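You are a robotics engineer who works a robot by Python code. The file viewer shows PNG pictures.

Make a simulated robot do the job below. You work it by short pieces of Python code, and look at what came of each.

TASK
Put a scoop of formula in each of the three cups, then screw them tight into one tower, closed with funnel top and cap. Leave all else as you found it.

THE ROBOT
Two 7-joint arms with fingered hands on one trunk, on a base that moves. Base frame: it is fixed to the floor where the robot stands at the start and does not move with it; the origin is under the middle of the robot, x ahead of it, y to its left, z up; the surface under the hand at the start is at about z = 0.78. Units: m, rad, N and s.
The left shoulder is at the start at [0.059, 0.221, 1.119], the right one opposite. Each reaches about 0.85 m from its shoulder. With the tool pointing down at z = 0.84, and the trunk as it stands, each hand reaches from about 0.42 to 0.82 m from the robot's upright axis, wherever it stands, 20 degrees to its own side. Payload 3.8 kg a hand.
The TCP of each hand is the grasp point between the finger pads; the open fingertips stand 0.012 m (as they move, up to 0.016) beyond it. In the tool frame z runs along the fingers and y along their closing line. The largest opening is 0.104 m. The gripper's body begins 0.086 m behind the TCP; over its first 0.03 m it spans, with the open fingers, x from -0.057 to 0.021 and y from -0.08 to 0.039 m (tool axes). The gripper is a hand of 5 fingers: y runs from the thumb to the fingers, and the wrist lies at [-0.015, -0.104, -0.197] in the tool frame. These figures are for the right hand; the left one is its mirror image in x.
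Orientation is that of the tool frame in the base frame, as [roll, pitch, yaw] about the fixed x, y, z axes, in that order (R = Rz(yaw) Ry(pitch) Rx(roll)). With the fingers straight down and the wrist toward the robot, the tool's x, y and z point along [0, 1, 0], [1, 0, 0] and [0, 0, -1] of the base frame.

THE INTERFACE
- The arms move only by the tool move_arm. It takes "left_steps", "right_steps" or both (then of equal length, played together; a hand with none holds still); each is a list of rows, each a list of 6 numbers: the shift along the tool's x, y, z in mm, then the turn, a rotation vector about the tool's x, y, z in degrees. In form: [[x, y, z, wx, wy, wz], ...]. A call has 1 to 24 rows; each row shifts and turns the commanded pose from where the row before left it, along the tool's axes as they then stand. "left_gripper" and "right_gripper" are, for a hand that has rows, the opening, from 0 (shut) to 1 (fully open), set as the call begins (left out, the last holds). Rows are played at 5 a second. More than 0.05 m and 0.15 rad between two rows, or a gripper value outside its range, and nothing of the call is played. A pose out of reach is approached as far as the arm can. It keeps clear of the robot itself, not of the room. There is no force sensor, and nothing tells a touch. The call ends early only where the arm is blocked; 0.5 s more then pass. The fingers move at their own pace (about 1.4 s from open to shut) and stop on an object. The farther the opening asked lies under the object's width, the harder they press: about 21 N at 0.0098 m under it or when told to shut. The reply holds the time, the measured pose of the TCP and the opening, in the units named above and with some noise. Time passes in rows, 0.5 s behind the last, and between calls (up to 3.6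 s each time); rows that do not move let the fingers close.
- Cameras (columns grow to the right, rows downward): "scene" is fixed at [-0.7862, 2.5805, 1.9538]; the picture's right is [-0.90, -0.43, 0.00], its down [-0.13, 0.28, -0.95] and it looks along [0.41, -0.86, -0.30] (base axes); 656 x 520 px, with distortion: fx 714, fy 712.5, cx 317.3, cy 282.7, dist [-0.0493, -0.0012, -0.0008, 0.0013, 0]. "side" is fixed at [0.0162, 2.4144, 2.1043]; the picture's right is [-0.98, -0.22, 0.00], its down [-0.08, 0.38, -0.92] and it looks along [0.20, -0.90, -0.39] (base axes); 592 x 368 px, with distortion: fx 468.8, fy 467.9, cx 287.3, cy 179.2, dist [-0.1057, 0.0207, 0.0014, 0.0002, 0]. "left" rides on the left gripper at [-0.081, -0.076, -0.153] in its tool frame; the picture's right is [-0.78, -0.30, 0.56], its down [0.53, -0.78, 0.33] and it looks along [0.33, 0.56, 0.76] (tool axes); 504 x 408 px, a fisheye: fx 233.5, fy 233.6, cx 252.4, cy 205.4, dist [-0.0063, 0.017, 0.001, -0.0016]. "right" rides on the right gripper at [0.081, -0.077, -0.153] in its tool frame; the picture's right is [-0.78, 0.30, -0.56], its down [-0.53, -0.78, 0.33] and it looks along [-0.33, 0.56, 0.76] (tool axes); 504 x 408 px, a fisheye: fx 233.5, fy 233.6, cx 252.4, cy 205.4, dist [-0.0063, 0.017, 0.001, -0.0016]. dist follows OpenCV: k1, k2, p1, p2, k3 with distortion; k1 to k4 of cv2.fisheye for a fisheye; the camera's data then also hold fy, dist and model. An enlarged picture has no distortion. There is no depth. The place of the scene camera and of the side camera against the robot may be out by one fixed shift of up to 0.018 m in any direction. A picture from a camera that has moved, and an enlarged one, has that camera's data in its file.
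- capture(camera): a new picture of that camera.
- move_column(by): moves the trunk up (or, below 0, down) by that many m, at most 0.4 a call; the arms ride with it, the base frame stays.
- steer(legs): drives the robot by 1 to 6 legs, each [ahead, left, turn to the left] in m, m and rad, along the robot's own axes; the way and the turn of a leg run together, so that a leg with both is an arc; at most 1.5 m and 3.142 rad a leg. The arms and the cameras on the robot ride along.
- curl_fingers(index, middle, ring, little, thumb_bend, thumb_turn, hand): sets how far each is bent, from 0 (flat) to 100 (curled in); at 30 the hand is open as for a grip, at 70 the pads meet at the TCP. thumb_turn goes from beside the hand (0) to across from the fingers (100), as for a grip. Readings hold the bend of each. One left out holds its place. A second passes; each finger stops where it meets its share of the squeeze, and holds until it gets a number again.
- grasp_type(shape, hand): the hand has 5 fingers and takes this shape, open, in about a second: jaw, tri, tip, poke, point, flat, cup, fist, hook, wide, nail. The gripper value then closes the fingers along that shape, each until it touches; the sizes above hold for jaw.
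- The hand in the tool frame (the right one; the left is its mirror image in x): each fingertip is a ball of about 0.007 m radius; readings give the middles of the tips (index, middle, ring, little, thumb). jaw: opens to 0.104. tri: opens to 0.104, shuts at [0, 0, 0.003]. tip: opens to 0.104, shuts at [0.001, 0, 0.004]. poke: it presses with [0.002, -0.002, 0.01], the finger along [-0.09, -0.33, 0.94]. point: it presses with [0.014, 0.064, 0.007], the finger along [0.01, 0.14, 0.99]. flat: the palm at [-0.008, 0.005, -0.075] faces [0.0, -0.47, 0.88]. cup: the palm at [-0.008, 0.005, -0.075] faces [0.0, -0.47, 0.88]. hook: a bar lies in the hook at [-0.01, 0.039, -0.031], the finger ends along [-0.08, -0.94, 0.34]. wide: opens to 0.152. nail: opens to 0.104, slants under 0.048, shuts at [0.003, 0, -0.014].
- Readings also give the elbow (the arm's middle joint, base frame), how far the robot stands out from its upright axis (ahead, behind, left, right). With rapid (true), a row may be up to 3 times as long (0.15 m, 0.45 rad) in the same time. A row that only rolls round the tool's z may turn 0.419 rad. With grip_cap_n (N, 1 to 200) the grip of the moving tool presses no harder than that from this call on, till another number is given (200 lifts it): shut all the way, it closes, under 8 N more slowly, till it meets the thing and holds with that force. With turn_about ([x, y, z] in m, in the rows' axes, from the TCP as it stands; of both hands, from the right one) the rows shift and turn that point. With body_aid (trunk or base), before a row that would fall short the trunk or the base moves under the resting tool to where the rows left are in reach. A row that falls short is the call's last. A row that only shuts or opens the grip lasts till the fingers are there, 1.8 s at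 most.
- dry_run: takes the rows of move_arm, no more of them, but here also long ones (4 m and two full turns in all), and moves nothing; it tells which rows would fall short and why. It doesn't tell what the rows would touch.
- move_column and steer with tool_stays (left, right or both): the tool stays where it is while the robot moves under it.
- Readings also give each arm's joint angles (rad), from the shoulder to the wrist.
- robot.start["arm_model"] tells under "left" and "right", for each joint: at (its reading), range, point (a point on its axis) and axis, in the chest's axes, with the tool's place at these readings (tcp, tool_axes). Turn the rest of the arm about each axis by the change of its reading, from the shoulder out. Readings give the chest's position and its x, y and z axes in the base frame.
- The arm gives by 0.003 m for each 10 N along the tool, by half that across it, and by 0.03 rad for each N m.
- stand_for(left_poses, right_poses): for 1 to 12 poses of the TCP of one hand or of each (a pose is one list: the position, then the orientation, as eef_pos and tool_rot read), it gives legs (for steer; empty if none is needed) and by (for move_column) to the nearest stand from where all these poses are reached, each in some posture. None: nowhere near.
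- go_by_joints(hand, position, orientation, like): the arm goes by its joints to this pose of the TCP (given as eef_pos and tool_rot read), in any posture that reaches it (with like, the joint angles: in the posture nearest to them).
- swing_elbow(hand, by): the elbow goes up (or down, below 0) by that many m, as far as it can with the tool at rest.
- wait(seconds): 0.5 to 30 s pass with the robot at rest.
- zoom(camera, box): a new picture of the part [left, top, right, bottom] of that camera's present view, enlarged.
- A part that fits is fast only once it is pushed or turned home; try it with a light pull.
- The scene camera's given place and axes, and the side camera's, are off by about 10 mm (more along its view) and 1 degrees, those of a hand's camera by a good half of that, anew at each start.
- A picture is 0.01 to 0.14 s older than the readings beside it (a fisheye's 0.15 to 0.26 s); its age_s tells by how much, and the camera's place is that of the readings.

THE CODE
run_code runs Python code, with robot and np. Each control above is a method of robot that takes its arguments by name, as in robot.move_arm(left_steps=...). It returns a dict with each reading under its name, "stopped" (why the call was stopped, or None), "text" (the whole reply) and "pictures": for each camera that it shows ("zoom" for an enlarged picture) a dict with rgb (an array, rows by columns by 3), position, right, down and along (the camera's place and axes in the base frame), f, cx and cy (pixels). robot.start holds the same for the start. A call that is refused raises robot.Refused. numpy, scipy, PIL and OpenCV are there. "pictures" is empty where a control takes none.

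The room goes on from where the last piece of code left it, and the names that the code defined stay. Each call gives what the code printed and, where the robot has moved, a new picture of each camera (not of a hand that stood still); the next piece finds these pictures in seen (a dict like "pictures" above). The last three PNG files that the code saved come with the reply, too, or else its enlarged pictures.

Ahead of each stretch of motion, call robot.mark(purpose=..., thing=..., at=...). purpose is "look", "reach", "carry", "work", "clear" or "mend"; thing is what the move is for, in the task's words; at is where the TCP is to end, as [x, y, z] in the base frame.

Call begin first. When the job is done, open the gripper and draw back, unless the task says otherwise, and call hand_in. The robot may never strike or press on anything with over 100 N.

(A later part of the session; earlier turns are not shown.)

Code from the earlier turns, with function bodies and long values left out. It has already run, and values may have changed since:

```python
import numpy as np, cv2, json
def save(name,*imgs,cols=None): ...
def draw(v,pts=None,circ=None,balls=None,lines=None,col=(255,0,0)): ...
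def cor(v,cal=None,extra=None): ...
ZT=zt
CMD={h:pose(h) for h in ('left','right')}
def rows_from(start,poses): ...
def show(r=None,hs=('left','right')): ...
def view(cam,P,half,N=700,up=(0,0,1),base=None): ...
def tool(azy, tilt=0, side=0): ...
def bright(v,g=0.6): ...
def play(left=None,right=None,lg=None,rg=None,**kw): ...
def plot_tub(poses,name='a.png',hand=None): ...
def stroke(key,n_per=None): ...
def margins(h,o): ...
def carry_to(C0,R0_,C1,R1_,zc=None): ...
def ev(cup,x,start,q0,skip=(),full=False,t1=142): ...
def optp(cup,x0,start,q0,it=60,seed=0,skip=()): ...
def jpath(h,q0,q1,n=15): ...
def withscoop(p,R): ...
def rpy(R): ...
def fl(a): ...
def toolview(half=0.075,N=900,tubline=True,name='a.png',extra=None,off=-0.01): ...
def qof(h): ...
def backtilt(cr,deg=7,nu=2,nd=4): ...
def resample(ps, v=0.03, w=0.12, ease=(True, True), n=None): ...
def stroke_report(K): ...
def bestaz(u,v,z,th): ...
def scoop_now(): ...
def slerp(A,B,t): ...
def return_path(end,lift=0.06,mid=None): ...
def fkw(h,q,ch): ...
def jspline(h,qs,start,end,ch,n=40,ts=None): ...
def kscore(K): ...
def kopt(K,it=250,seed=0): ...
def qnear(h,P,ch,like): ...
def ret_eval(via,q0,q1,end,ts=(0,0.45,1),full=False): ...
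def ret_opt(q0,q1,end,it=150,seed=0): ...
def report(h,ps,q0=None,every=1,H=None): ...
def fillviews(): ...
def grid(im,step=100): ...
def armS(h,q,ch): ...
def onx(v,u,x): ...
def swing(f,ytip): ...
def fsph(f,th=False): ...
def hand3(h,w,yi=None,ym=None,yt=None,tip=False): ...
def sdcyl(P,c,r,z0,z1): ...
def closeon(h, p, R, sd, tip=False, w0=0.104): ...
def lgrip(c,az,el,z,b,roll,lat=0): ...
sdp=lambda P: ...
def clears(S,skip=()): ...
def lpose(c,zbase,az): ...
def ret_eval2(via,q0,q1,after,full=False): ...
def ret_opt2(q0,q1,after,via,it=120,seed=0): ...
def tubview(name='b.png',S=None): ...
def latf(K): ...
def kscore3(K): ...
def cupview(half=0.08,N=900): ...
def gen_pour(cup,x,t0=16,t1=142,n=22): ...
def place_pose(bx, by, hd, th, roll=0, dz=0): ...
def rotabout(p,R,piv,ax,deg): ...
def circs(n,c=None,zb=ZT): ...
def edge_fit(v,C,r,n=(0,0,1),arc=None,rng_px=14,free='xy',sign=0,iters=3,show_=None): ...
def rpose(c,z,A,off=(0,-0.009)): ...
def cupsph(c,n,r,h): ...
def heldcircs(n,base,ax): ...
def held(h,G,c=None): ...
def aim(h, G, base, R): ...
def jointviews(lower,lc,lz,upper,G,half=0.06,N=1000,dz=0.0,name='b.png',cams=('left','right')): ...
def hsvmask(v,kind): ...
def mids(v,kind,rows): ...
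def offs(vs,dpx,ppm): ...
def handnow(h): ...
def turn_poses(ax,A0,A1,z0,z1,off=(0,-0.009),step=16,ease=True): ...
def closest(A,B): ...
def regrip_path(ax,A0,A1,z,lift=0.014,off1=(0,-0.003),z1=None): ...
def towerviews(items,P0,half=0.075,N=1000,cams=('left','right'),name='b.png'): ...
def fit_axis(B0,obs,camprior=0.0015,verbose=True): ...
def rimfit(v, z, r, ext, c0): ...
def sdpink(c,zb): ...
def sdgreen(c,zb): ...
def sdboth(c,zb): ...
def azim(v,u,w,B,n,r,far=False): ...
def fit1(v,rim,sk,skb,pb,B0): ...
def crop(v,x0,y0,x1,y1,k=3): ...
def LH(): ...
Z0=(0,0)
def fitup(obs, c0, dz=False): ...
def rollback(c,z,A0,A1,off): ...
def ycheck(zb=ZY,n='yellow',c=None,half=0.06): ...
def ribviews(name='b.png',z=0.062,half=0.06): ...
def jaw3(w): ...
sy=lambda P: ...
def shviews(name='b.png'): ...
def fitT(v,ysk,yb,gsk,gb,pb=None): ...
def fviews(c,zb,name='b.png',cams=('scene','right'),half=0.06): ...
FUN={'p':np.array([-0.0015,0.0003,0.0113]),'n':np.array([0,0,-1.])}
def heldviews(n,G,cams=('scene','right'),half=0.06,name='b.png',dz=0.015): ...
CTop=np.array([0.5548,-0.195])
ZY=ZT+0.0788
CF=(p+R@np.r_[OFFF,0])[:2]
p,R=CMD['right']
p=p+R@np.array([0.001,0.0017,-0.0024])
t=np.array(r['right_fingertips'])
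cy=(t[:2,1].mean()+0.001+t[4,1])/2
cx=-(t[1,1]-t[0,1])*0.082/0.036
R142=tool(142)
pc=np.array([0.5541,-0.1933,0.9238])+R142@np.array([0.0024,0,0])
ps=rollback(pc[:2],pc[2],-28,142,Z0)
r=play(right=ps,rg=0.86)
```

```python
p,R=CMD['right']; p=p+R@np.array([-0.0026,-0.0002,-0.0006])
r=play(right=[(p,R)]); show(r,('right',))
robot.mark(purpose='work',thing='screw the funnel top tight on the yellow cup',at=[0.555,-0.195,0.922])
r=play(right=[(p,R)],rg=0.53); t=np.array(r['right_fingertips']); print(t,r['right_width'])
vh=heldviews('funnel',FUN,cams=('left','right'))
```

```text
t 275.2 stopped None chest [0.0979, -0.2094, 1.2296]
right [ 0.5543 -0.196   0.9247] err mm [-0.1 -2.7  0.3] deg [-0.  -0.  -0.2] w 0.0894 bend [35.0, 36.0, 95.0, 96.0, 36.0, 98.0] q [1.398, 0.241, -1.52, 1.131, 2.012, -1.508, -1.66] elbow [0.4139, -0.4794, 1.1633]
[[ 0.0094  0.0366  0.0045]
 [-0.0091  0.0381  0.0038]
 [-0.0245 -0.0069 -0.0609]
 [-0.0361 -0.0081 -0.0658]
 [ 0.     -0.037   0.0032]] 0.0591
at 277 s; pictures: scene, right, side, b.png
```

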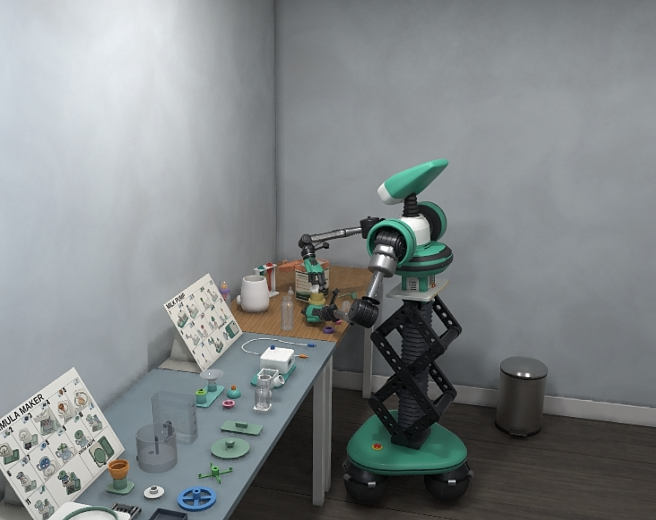

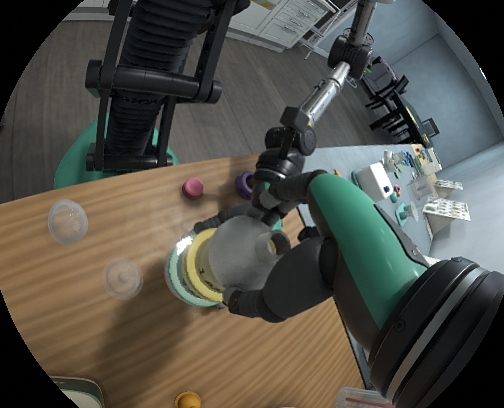

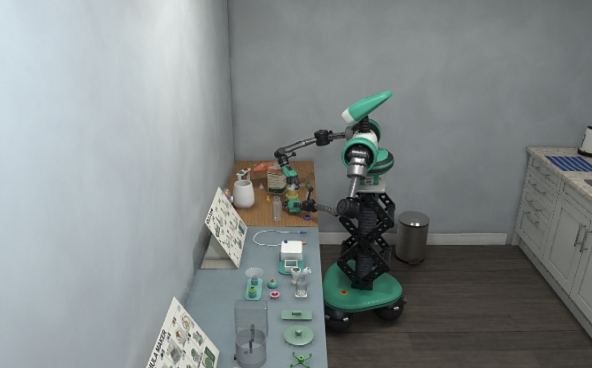

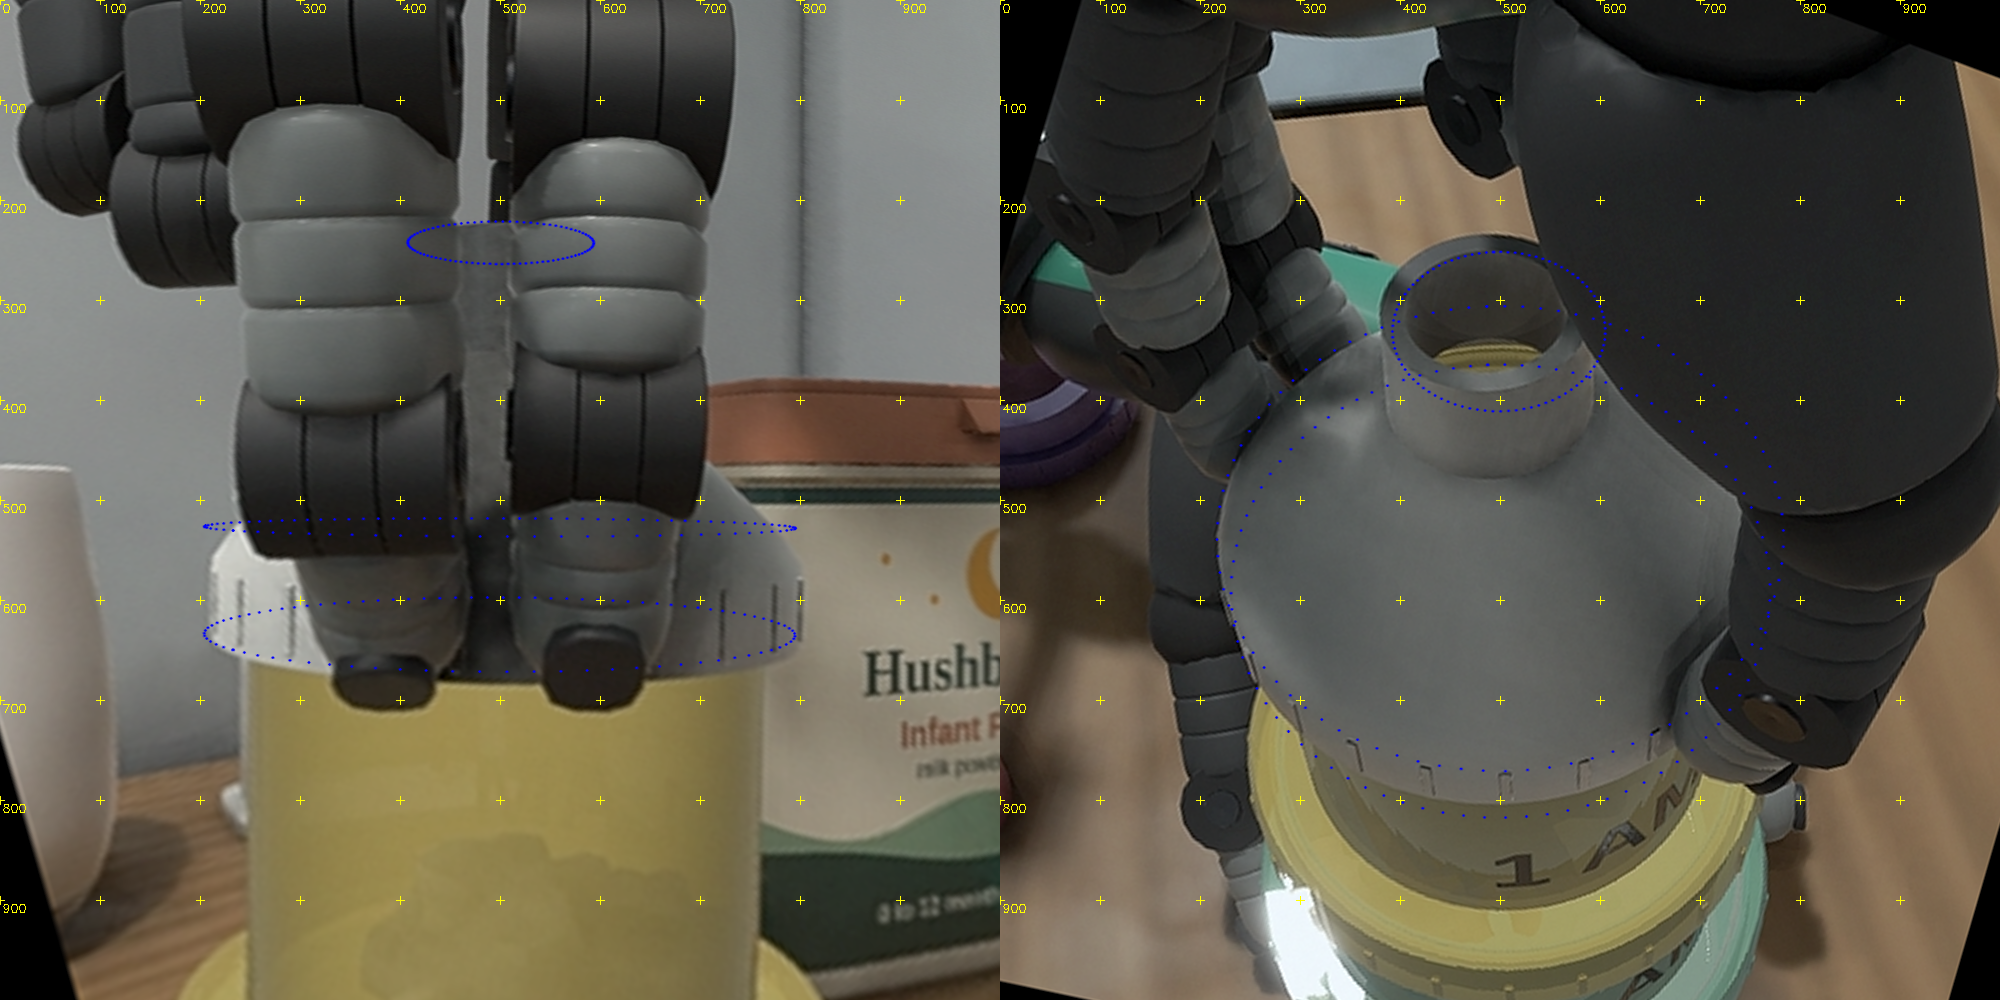

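```python
OFFH=(-0.0015,0.0008); CF2=np.array([0.5552,-0.1926])
ps=turn_poses(CF2,142,35,0.9235,0.9222,OFFH,step=8.2)
r=play(right=ps); show(r); print(r['right_fingertips'])
def rib2(name='b.png'):
    vs=[view(c,np.r_[CTop,ZT+0.112],0.05,N=1000) for c in ('left','scene')]; save(name,*[grid(bright(v,0.9)['rgb'].copy()) for v in vs]); return vs
FV=[rib2()]
```

```text
t 279.9 stopped None chest [0.0976, -0.2095, 1.2295]
left [ 0.551  -0.1827  0.8006] err mm [-1.2 -1.8 -0.9] deg [-0.2  0.4  0.2] w 0.08 bend [36.0, 42.0, 100.0, 100.0, 41.0, 99.0] q [0.115, 0.691, -0.831, 1.792, -0.635, -0.26, 2.3] elbow [0.1824, 0.18, 0.9897]
right [ 0.5538 -0.1938  0.9216] err mm [ 0.1 -2.  -0.6] deg [ 0.3 -0.1  0.3] w 0.0596 bend [47.0, 46.0, 100.0, 100.0, 48.0, 100.0] q [1.473, 0.592, -1.723, 1.951, 0.827, -0.958, 0.962] elbow [0.3813, -0.5748, 1.1814]
[[0.0094, 0.0366, 0.0045], [-0.0091, 0.0381, 0.0038], [-0.0265, -0.0038, -0.065], [-0.0368, -0.0054, -0.0709], [-0.0007, -0.038, 0.0029]]
at 280 s; pictures: scene, right, side, b.png
```

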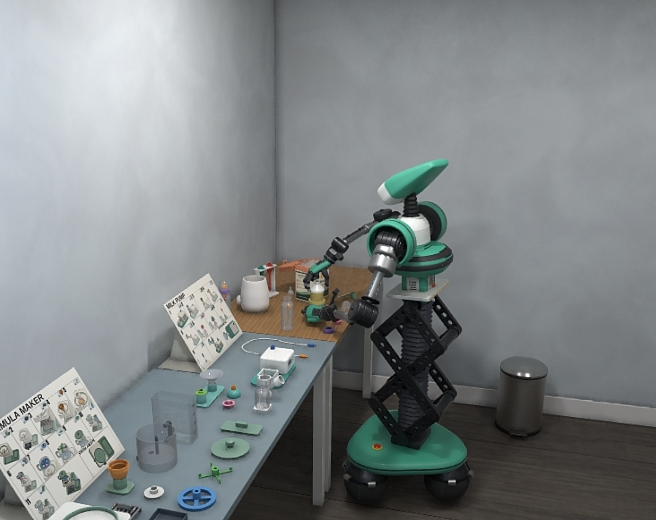

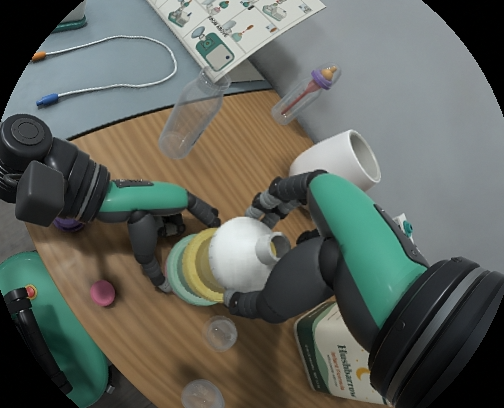

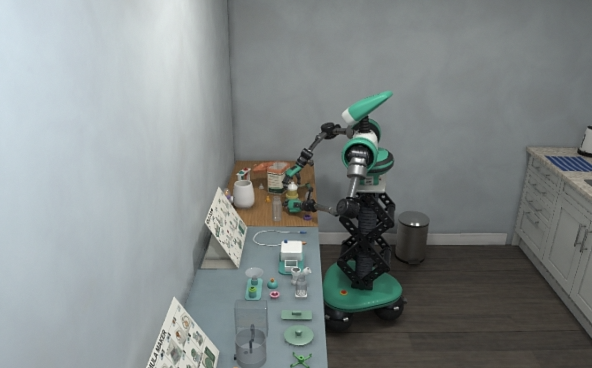

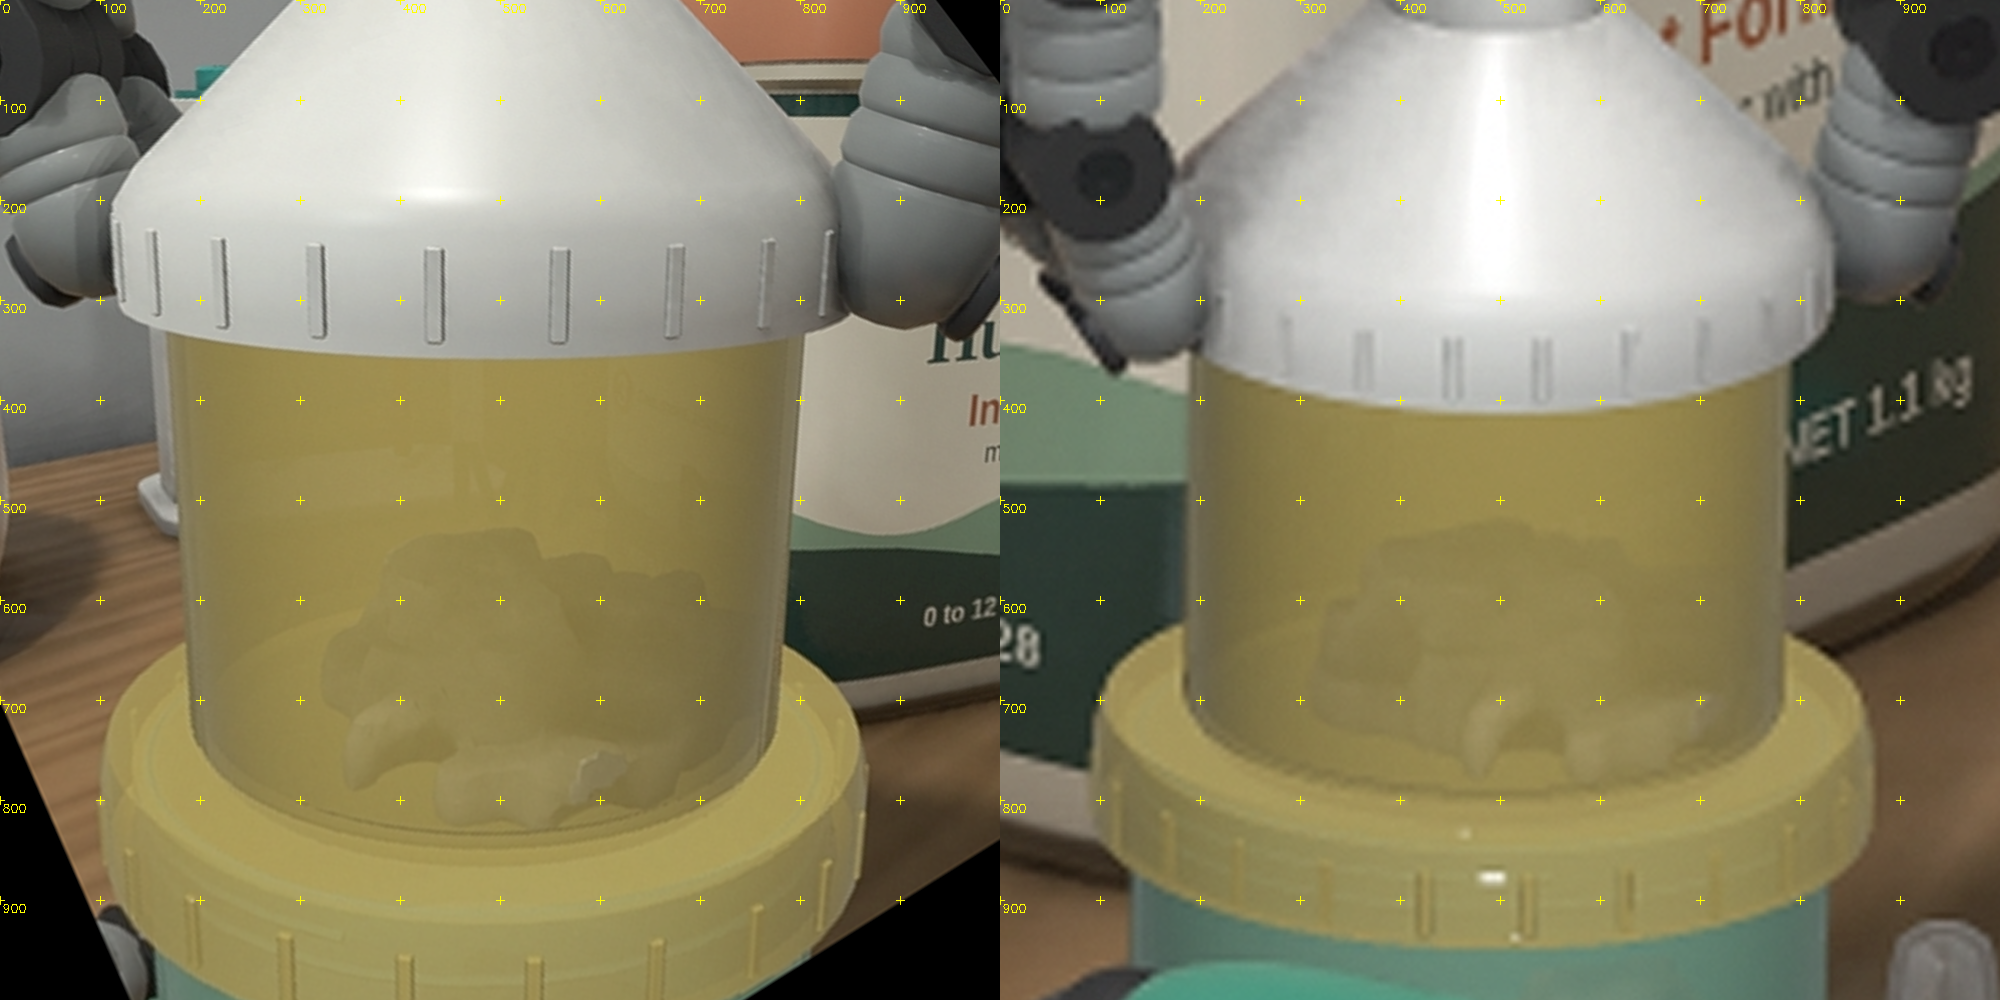

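```python
ps=turn_poses(CF2,35,20,0.9212,0.9208,OFFH,step=6)
r=play(right=ps); show(r); print(r['right_fingertips'])
FV.append(rib2())
```

```text
t 281.2 stopped None chest [0.0977, -0.2095, 1.2295]
left [ 0.5512 -0.1838  0.8013] err mm [-1.  -2.9 -0.2] deg [-0.1  0.5 -0.3] w 0.0796 bend [36.0, 42.0, 100.0, 100.0, 41.0, 99.0] q [0.122, 0.696, -0.838, 1.792, -0.628, -0.257, 2.299] elbow [0.1809, 0.1797, 0.9919]
right [ 0.5537 -0.1933  0.9215] err mm [-0.2 -1.8  0.7] deg [ 0.3 -0.2  0.4] w 0.0595 bend [47.0, 46.0, 100.0, 100.0, 47.0, 100.0] q [1.431, 0.536, -1.689, 1.967, 0.703, -1.168, 1.251] elbow [0.3916, -0.5612, 1.1703]
[[0.0094, 0.0366, 0.0045], [-0.0082, 0.0374, 0.0042], [-0.0265, -0.0038, -0.065], [-0.0368, -0.0054, -0.0709], [-0.0037, -0.0376, 0.0035]]
at 281 s; pictures: scene, right, side, b.png
```

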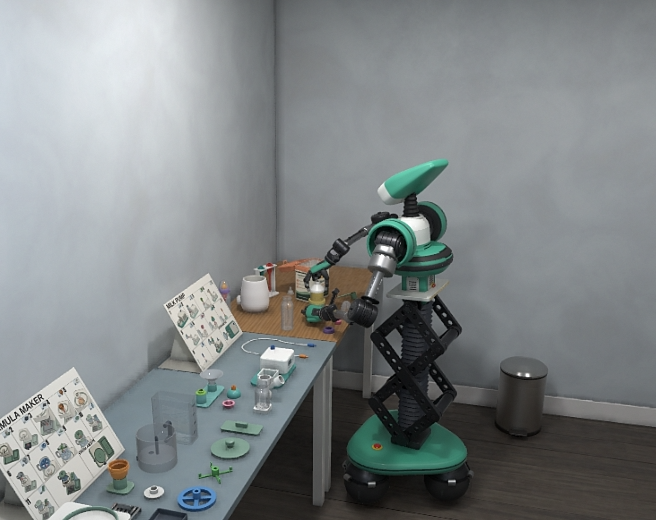

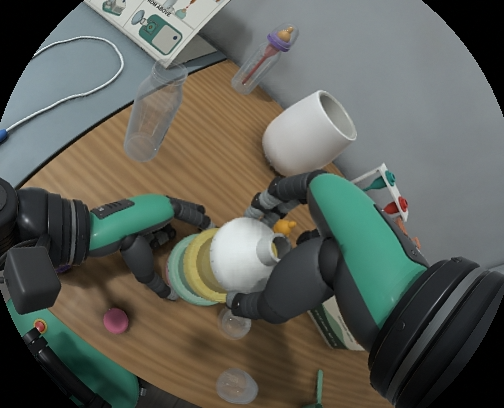

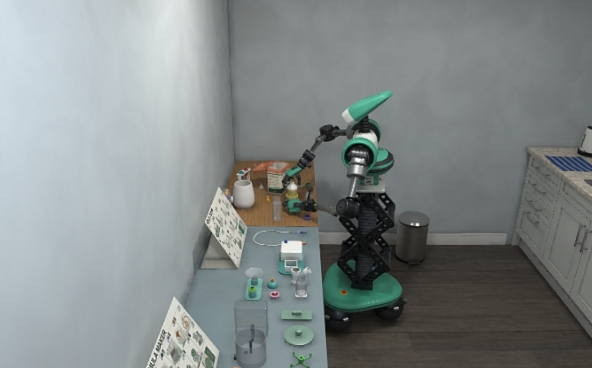

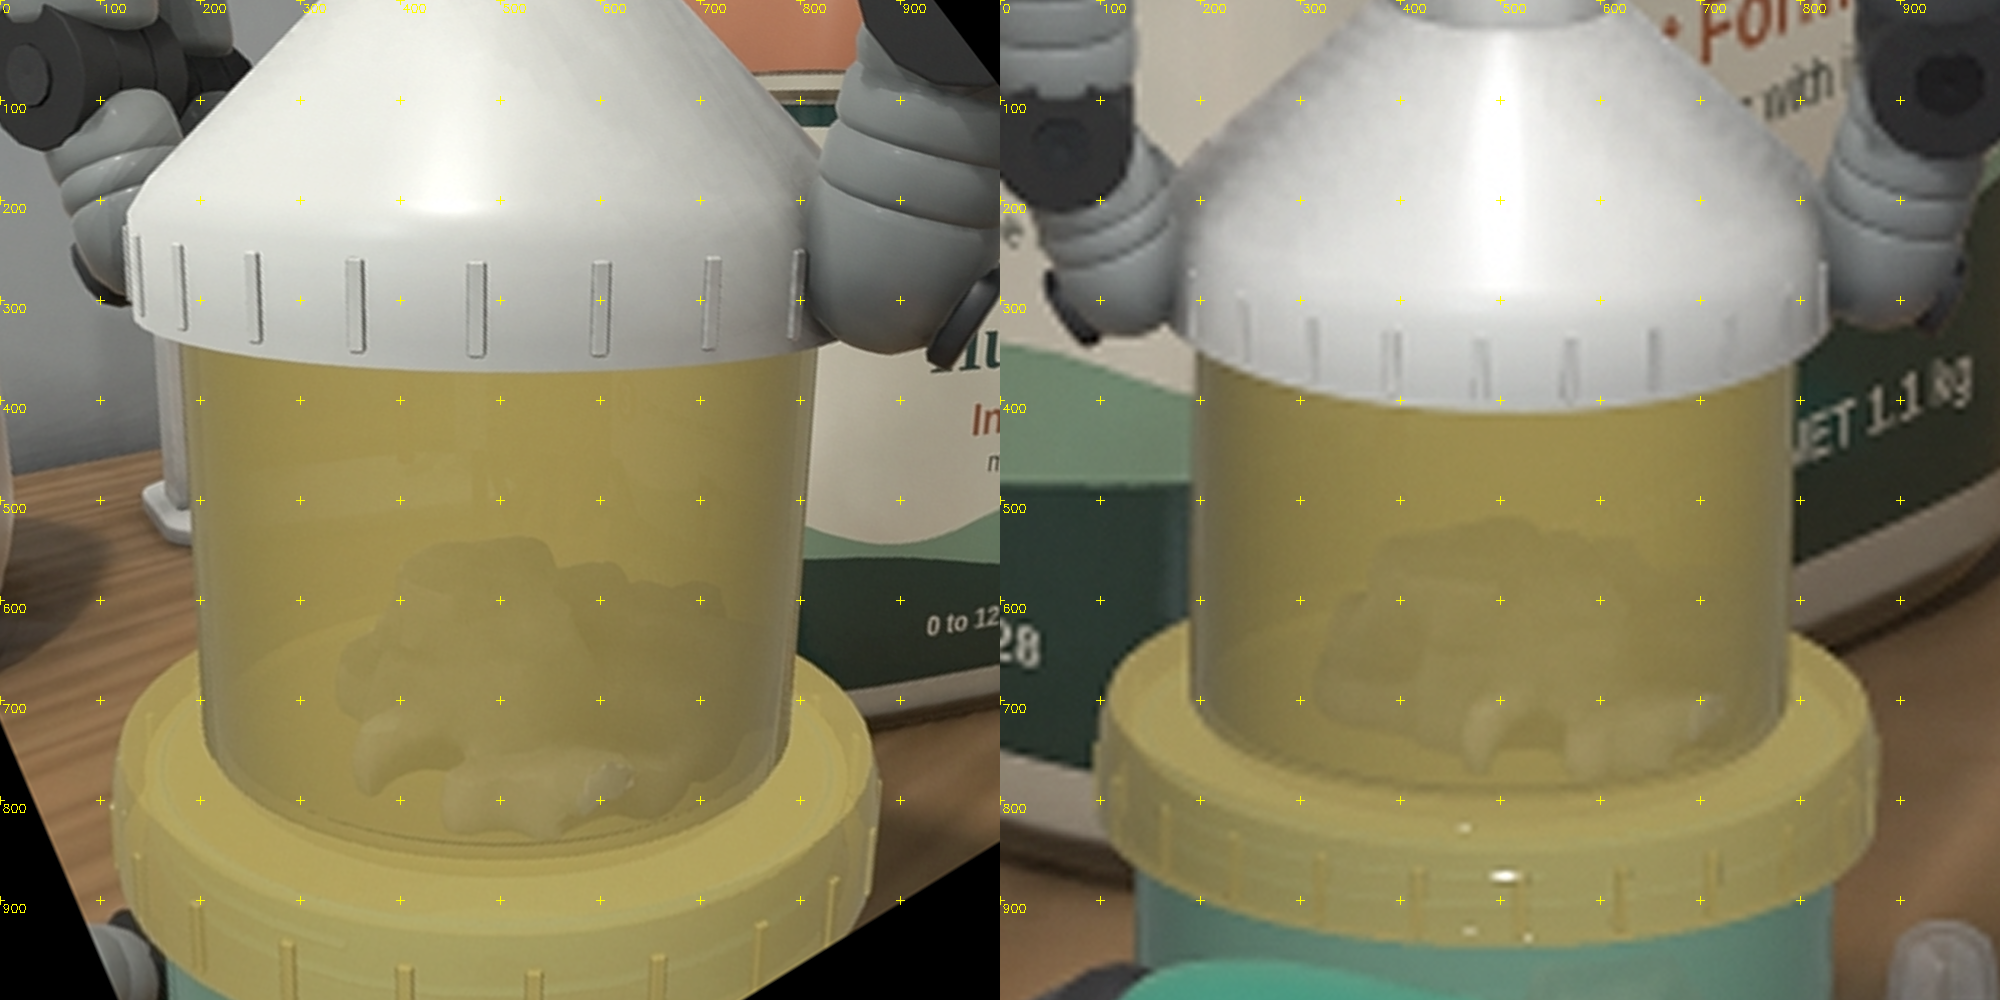

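```python
ps=turn_poses(CF2,20,11,0.9205,0.9203,OFFH,step=5)
r=play(right=ps); show(r); print(r['right_fingertips'])
FV.append(rib2())
```

```text
t 282.2 stopped None chest [0.098, -0.21, 1.2304]
left [ 0.5508 -0.1827  0.8015] err mm [-1.4 -1.8 -0. ] deg [-0.2  0.4 -0.4] w 0.0793 bend [36.0, 42.0, 100.0, 100.0, 41.0, 100.0] q [0.124, 0.702, -0.84, 1.792, -0.625, -0.253, 2.299] elbow [0.1786, 0.181, 0.9946]
right [ 0.5534 -0.1938  0.9211] err mm [-0.7 -2.5  0.8] deg [ 0.2 -0.2  0.8] w 0.0602 bend [47.0, 46.0, 100.0, 100.0, 47.0, 100.0] q [1.426, 0.492, -1.691, 1.96, 0.668, -1.283, 1.407] elbow [0.3892, -0.5507, 1.1686]
[[0.0079, 0.0374, 0.0042], [-0.0082, 0.0374, 0.0042], [-0.0265, -0.0038, -0.065], [-0.0368, -0.0054, -0.0709], [-0.0018, -0.0379, 0.0024]]
at 283 s; pictures: scene, right, side, b.png
```

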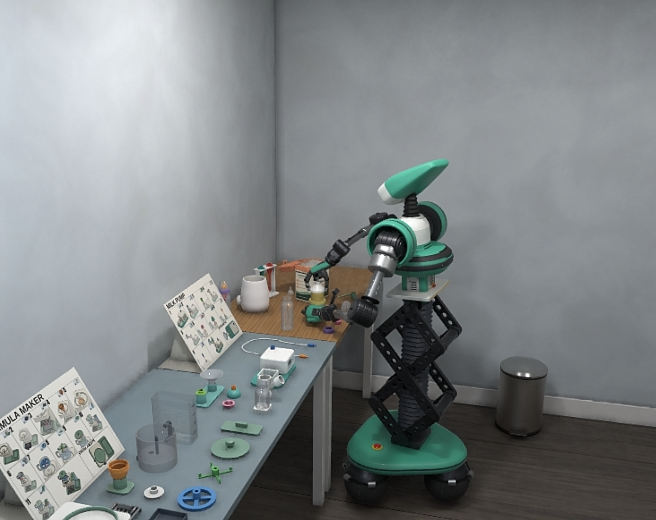

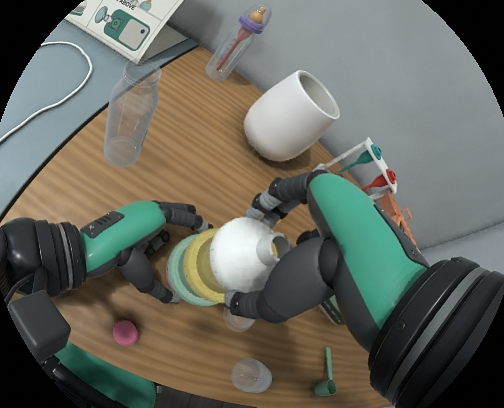

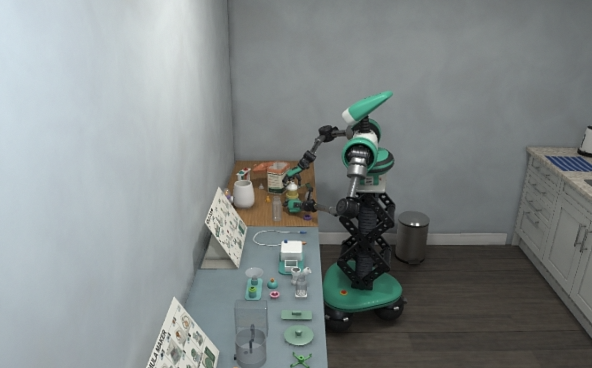

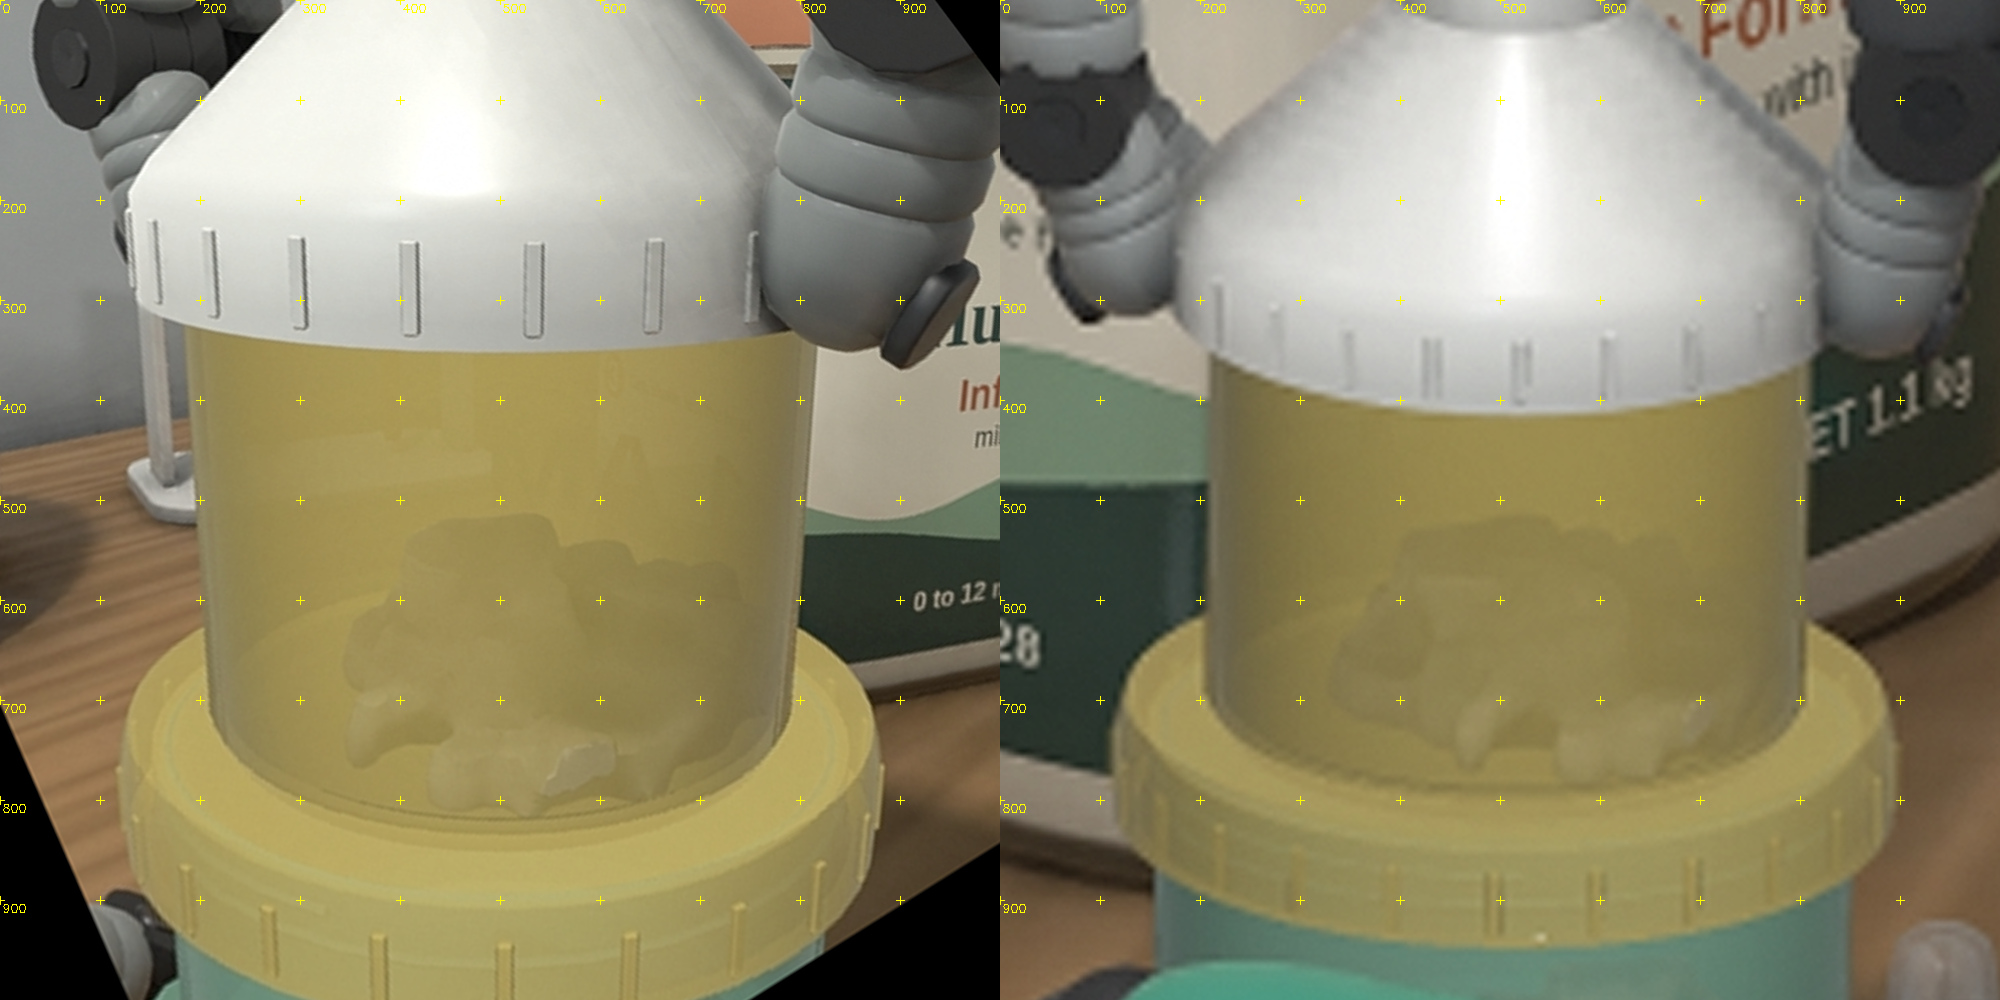

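```python
ps=turn_poses(CF2,11,2,0.9200,0.9196,OFFH,step=5)
r=play(right=ps); show(r); print(r['right_fingertips'],r['left_fingertips'])
FV.append(rib2())
```

```text
t 283.8 stopped None chest [0.0977, -0.2098, 1.2303]
left [ 0.551  -0.1804  0.8014] err mm [-1.2  0.5 -0.1] deg [-0.   0.5 -0.1] w 0.069 bend [38.0, 46.0, 100.0, 100.0, 44.0, 100.0] q [0.119, 0.702, -0.834, 1.794, -0.628, -0.257, 2.3] elbow [0.1788, 0.1823, 0.9954]
right [ 0.5545 -0.1932  0.9226] err mm [ 0.2 -2.1  3. ] deg [-0.  -0.3  0.4] w 0.0594 bend [47.0, 47.0, 100.0, 100.0, 47.0, 99.0] q [1.405, 0.442, -1.672, 1.937, 0.649, -1.417, 1.546] elbow [0.3993, -0.5354, 1.165]
[[0.0079, 0.0374, 0.0042], [-0.0096, 0.0383, 0.0036], [-0.0265, -0.0038, -0.065], [-0.0368, -0.0054, -0.0709], [0.0005, -0.0384, 0.0029]] [[-0.0081, 0.047, 0.0042], [0.0087, 0.0384, 0.0048], [0.0258, -0.0036, -0.066], [0.0371, -0.0043, -0.0717], [0.0005, -0.0377, 0.0035]]
at 284 s; pictures: scene, right, left, side, b.png
```

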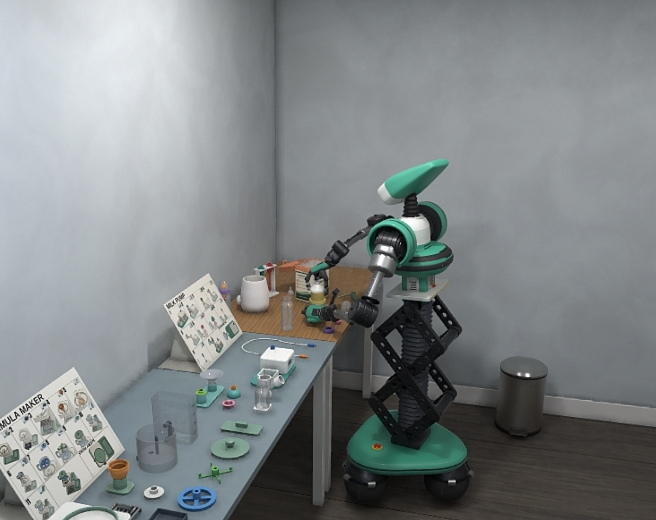

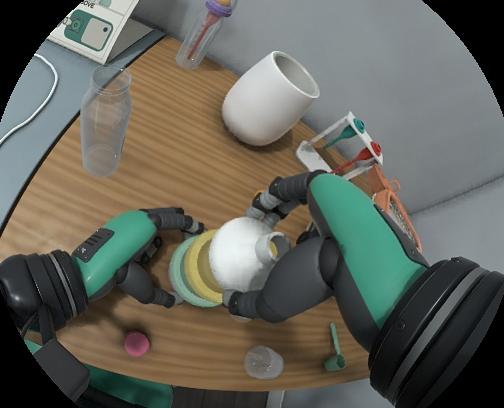

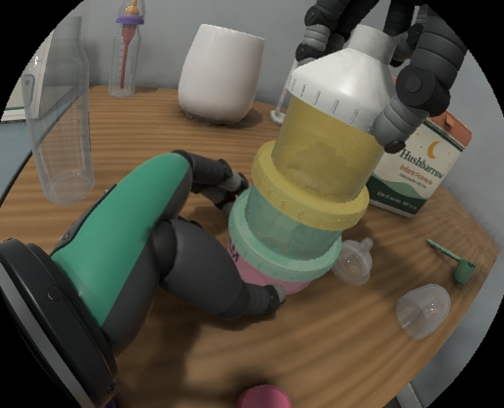

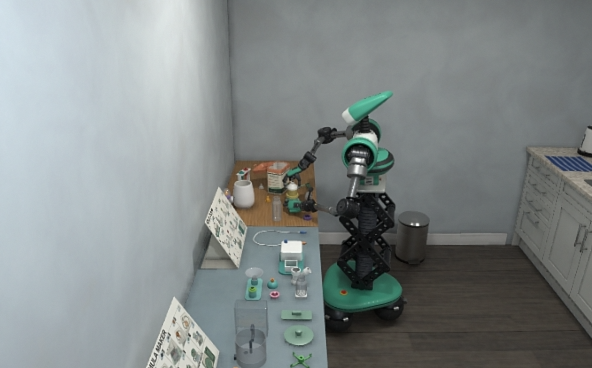

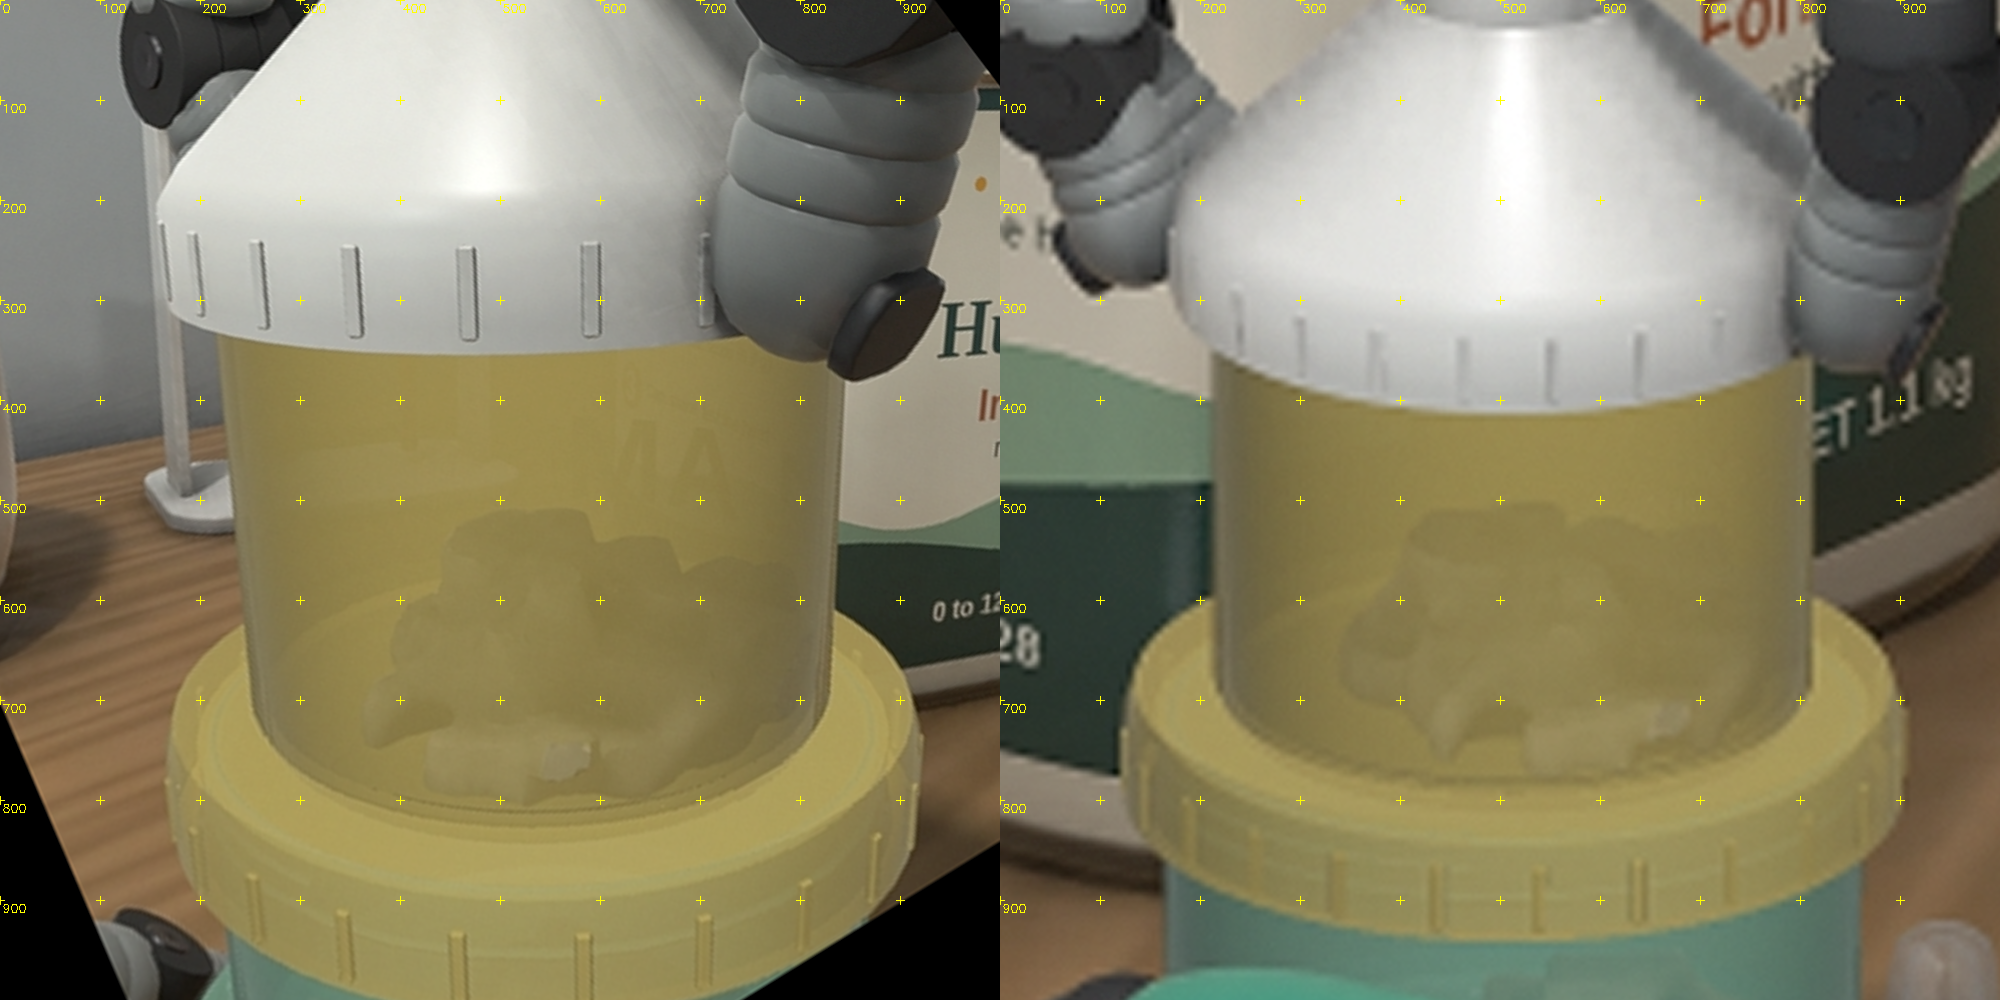

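```python
ZF=ZT+0.1325
def tcircs(B,n): return [(B,0.0381,n),(B+0.031*n,0.044,n),(B+0.040*n,0.044,n),(B+0.0788*n,0.039,n),(B+0.0878*n,0.039,n),(B+0.1325*n,0.0342,n),(B+0.178*n,0.0111,n)]
def tviews(B,n=np.array([0,0,1.]),cams=('left','right'),name='b.png',half=0.10,zc=0.08):
    vs=[view(c,B+zc*n,half,N=1000) for c in cams]; save(name,*[grid(draw(cor(bright(v,0.85)),circ=tcircs(B,n))) for v in vs]); return vs
Bg=np.r_[0.557,-0.202,ZT]; vs=tviews(Bg); vs2=tviews(Bg,cams=('scene','side'),name='a.png',half=0.11)
```

```text
at 285 s; pictures: b.png, a.png
```

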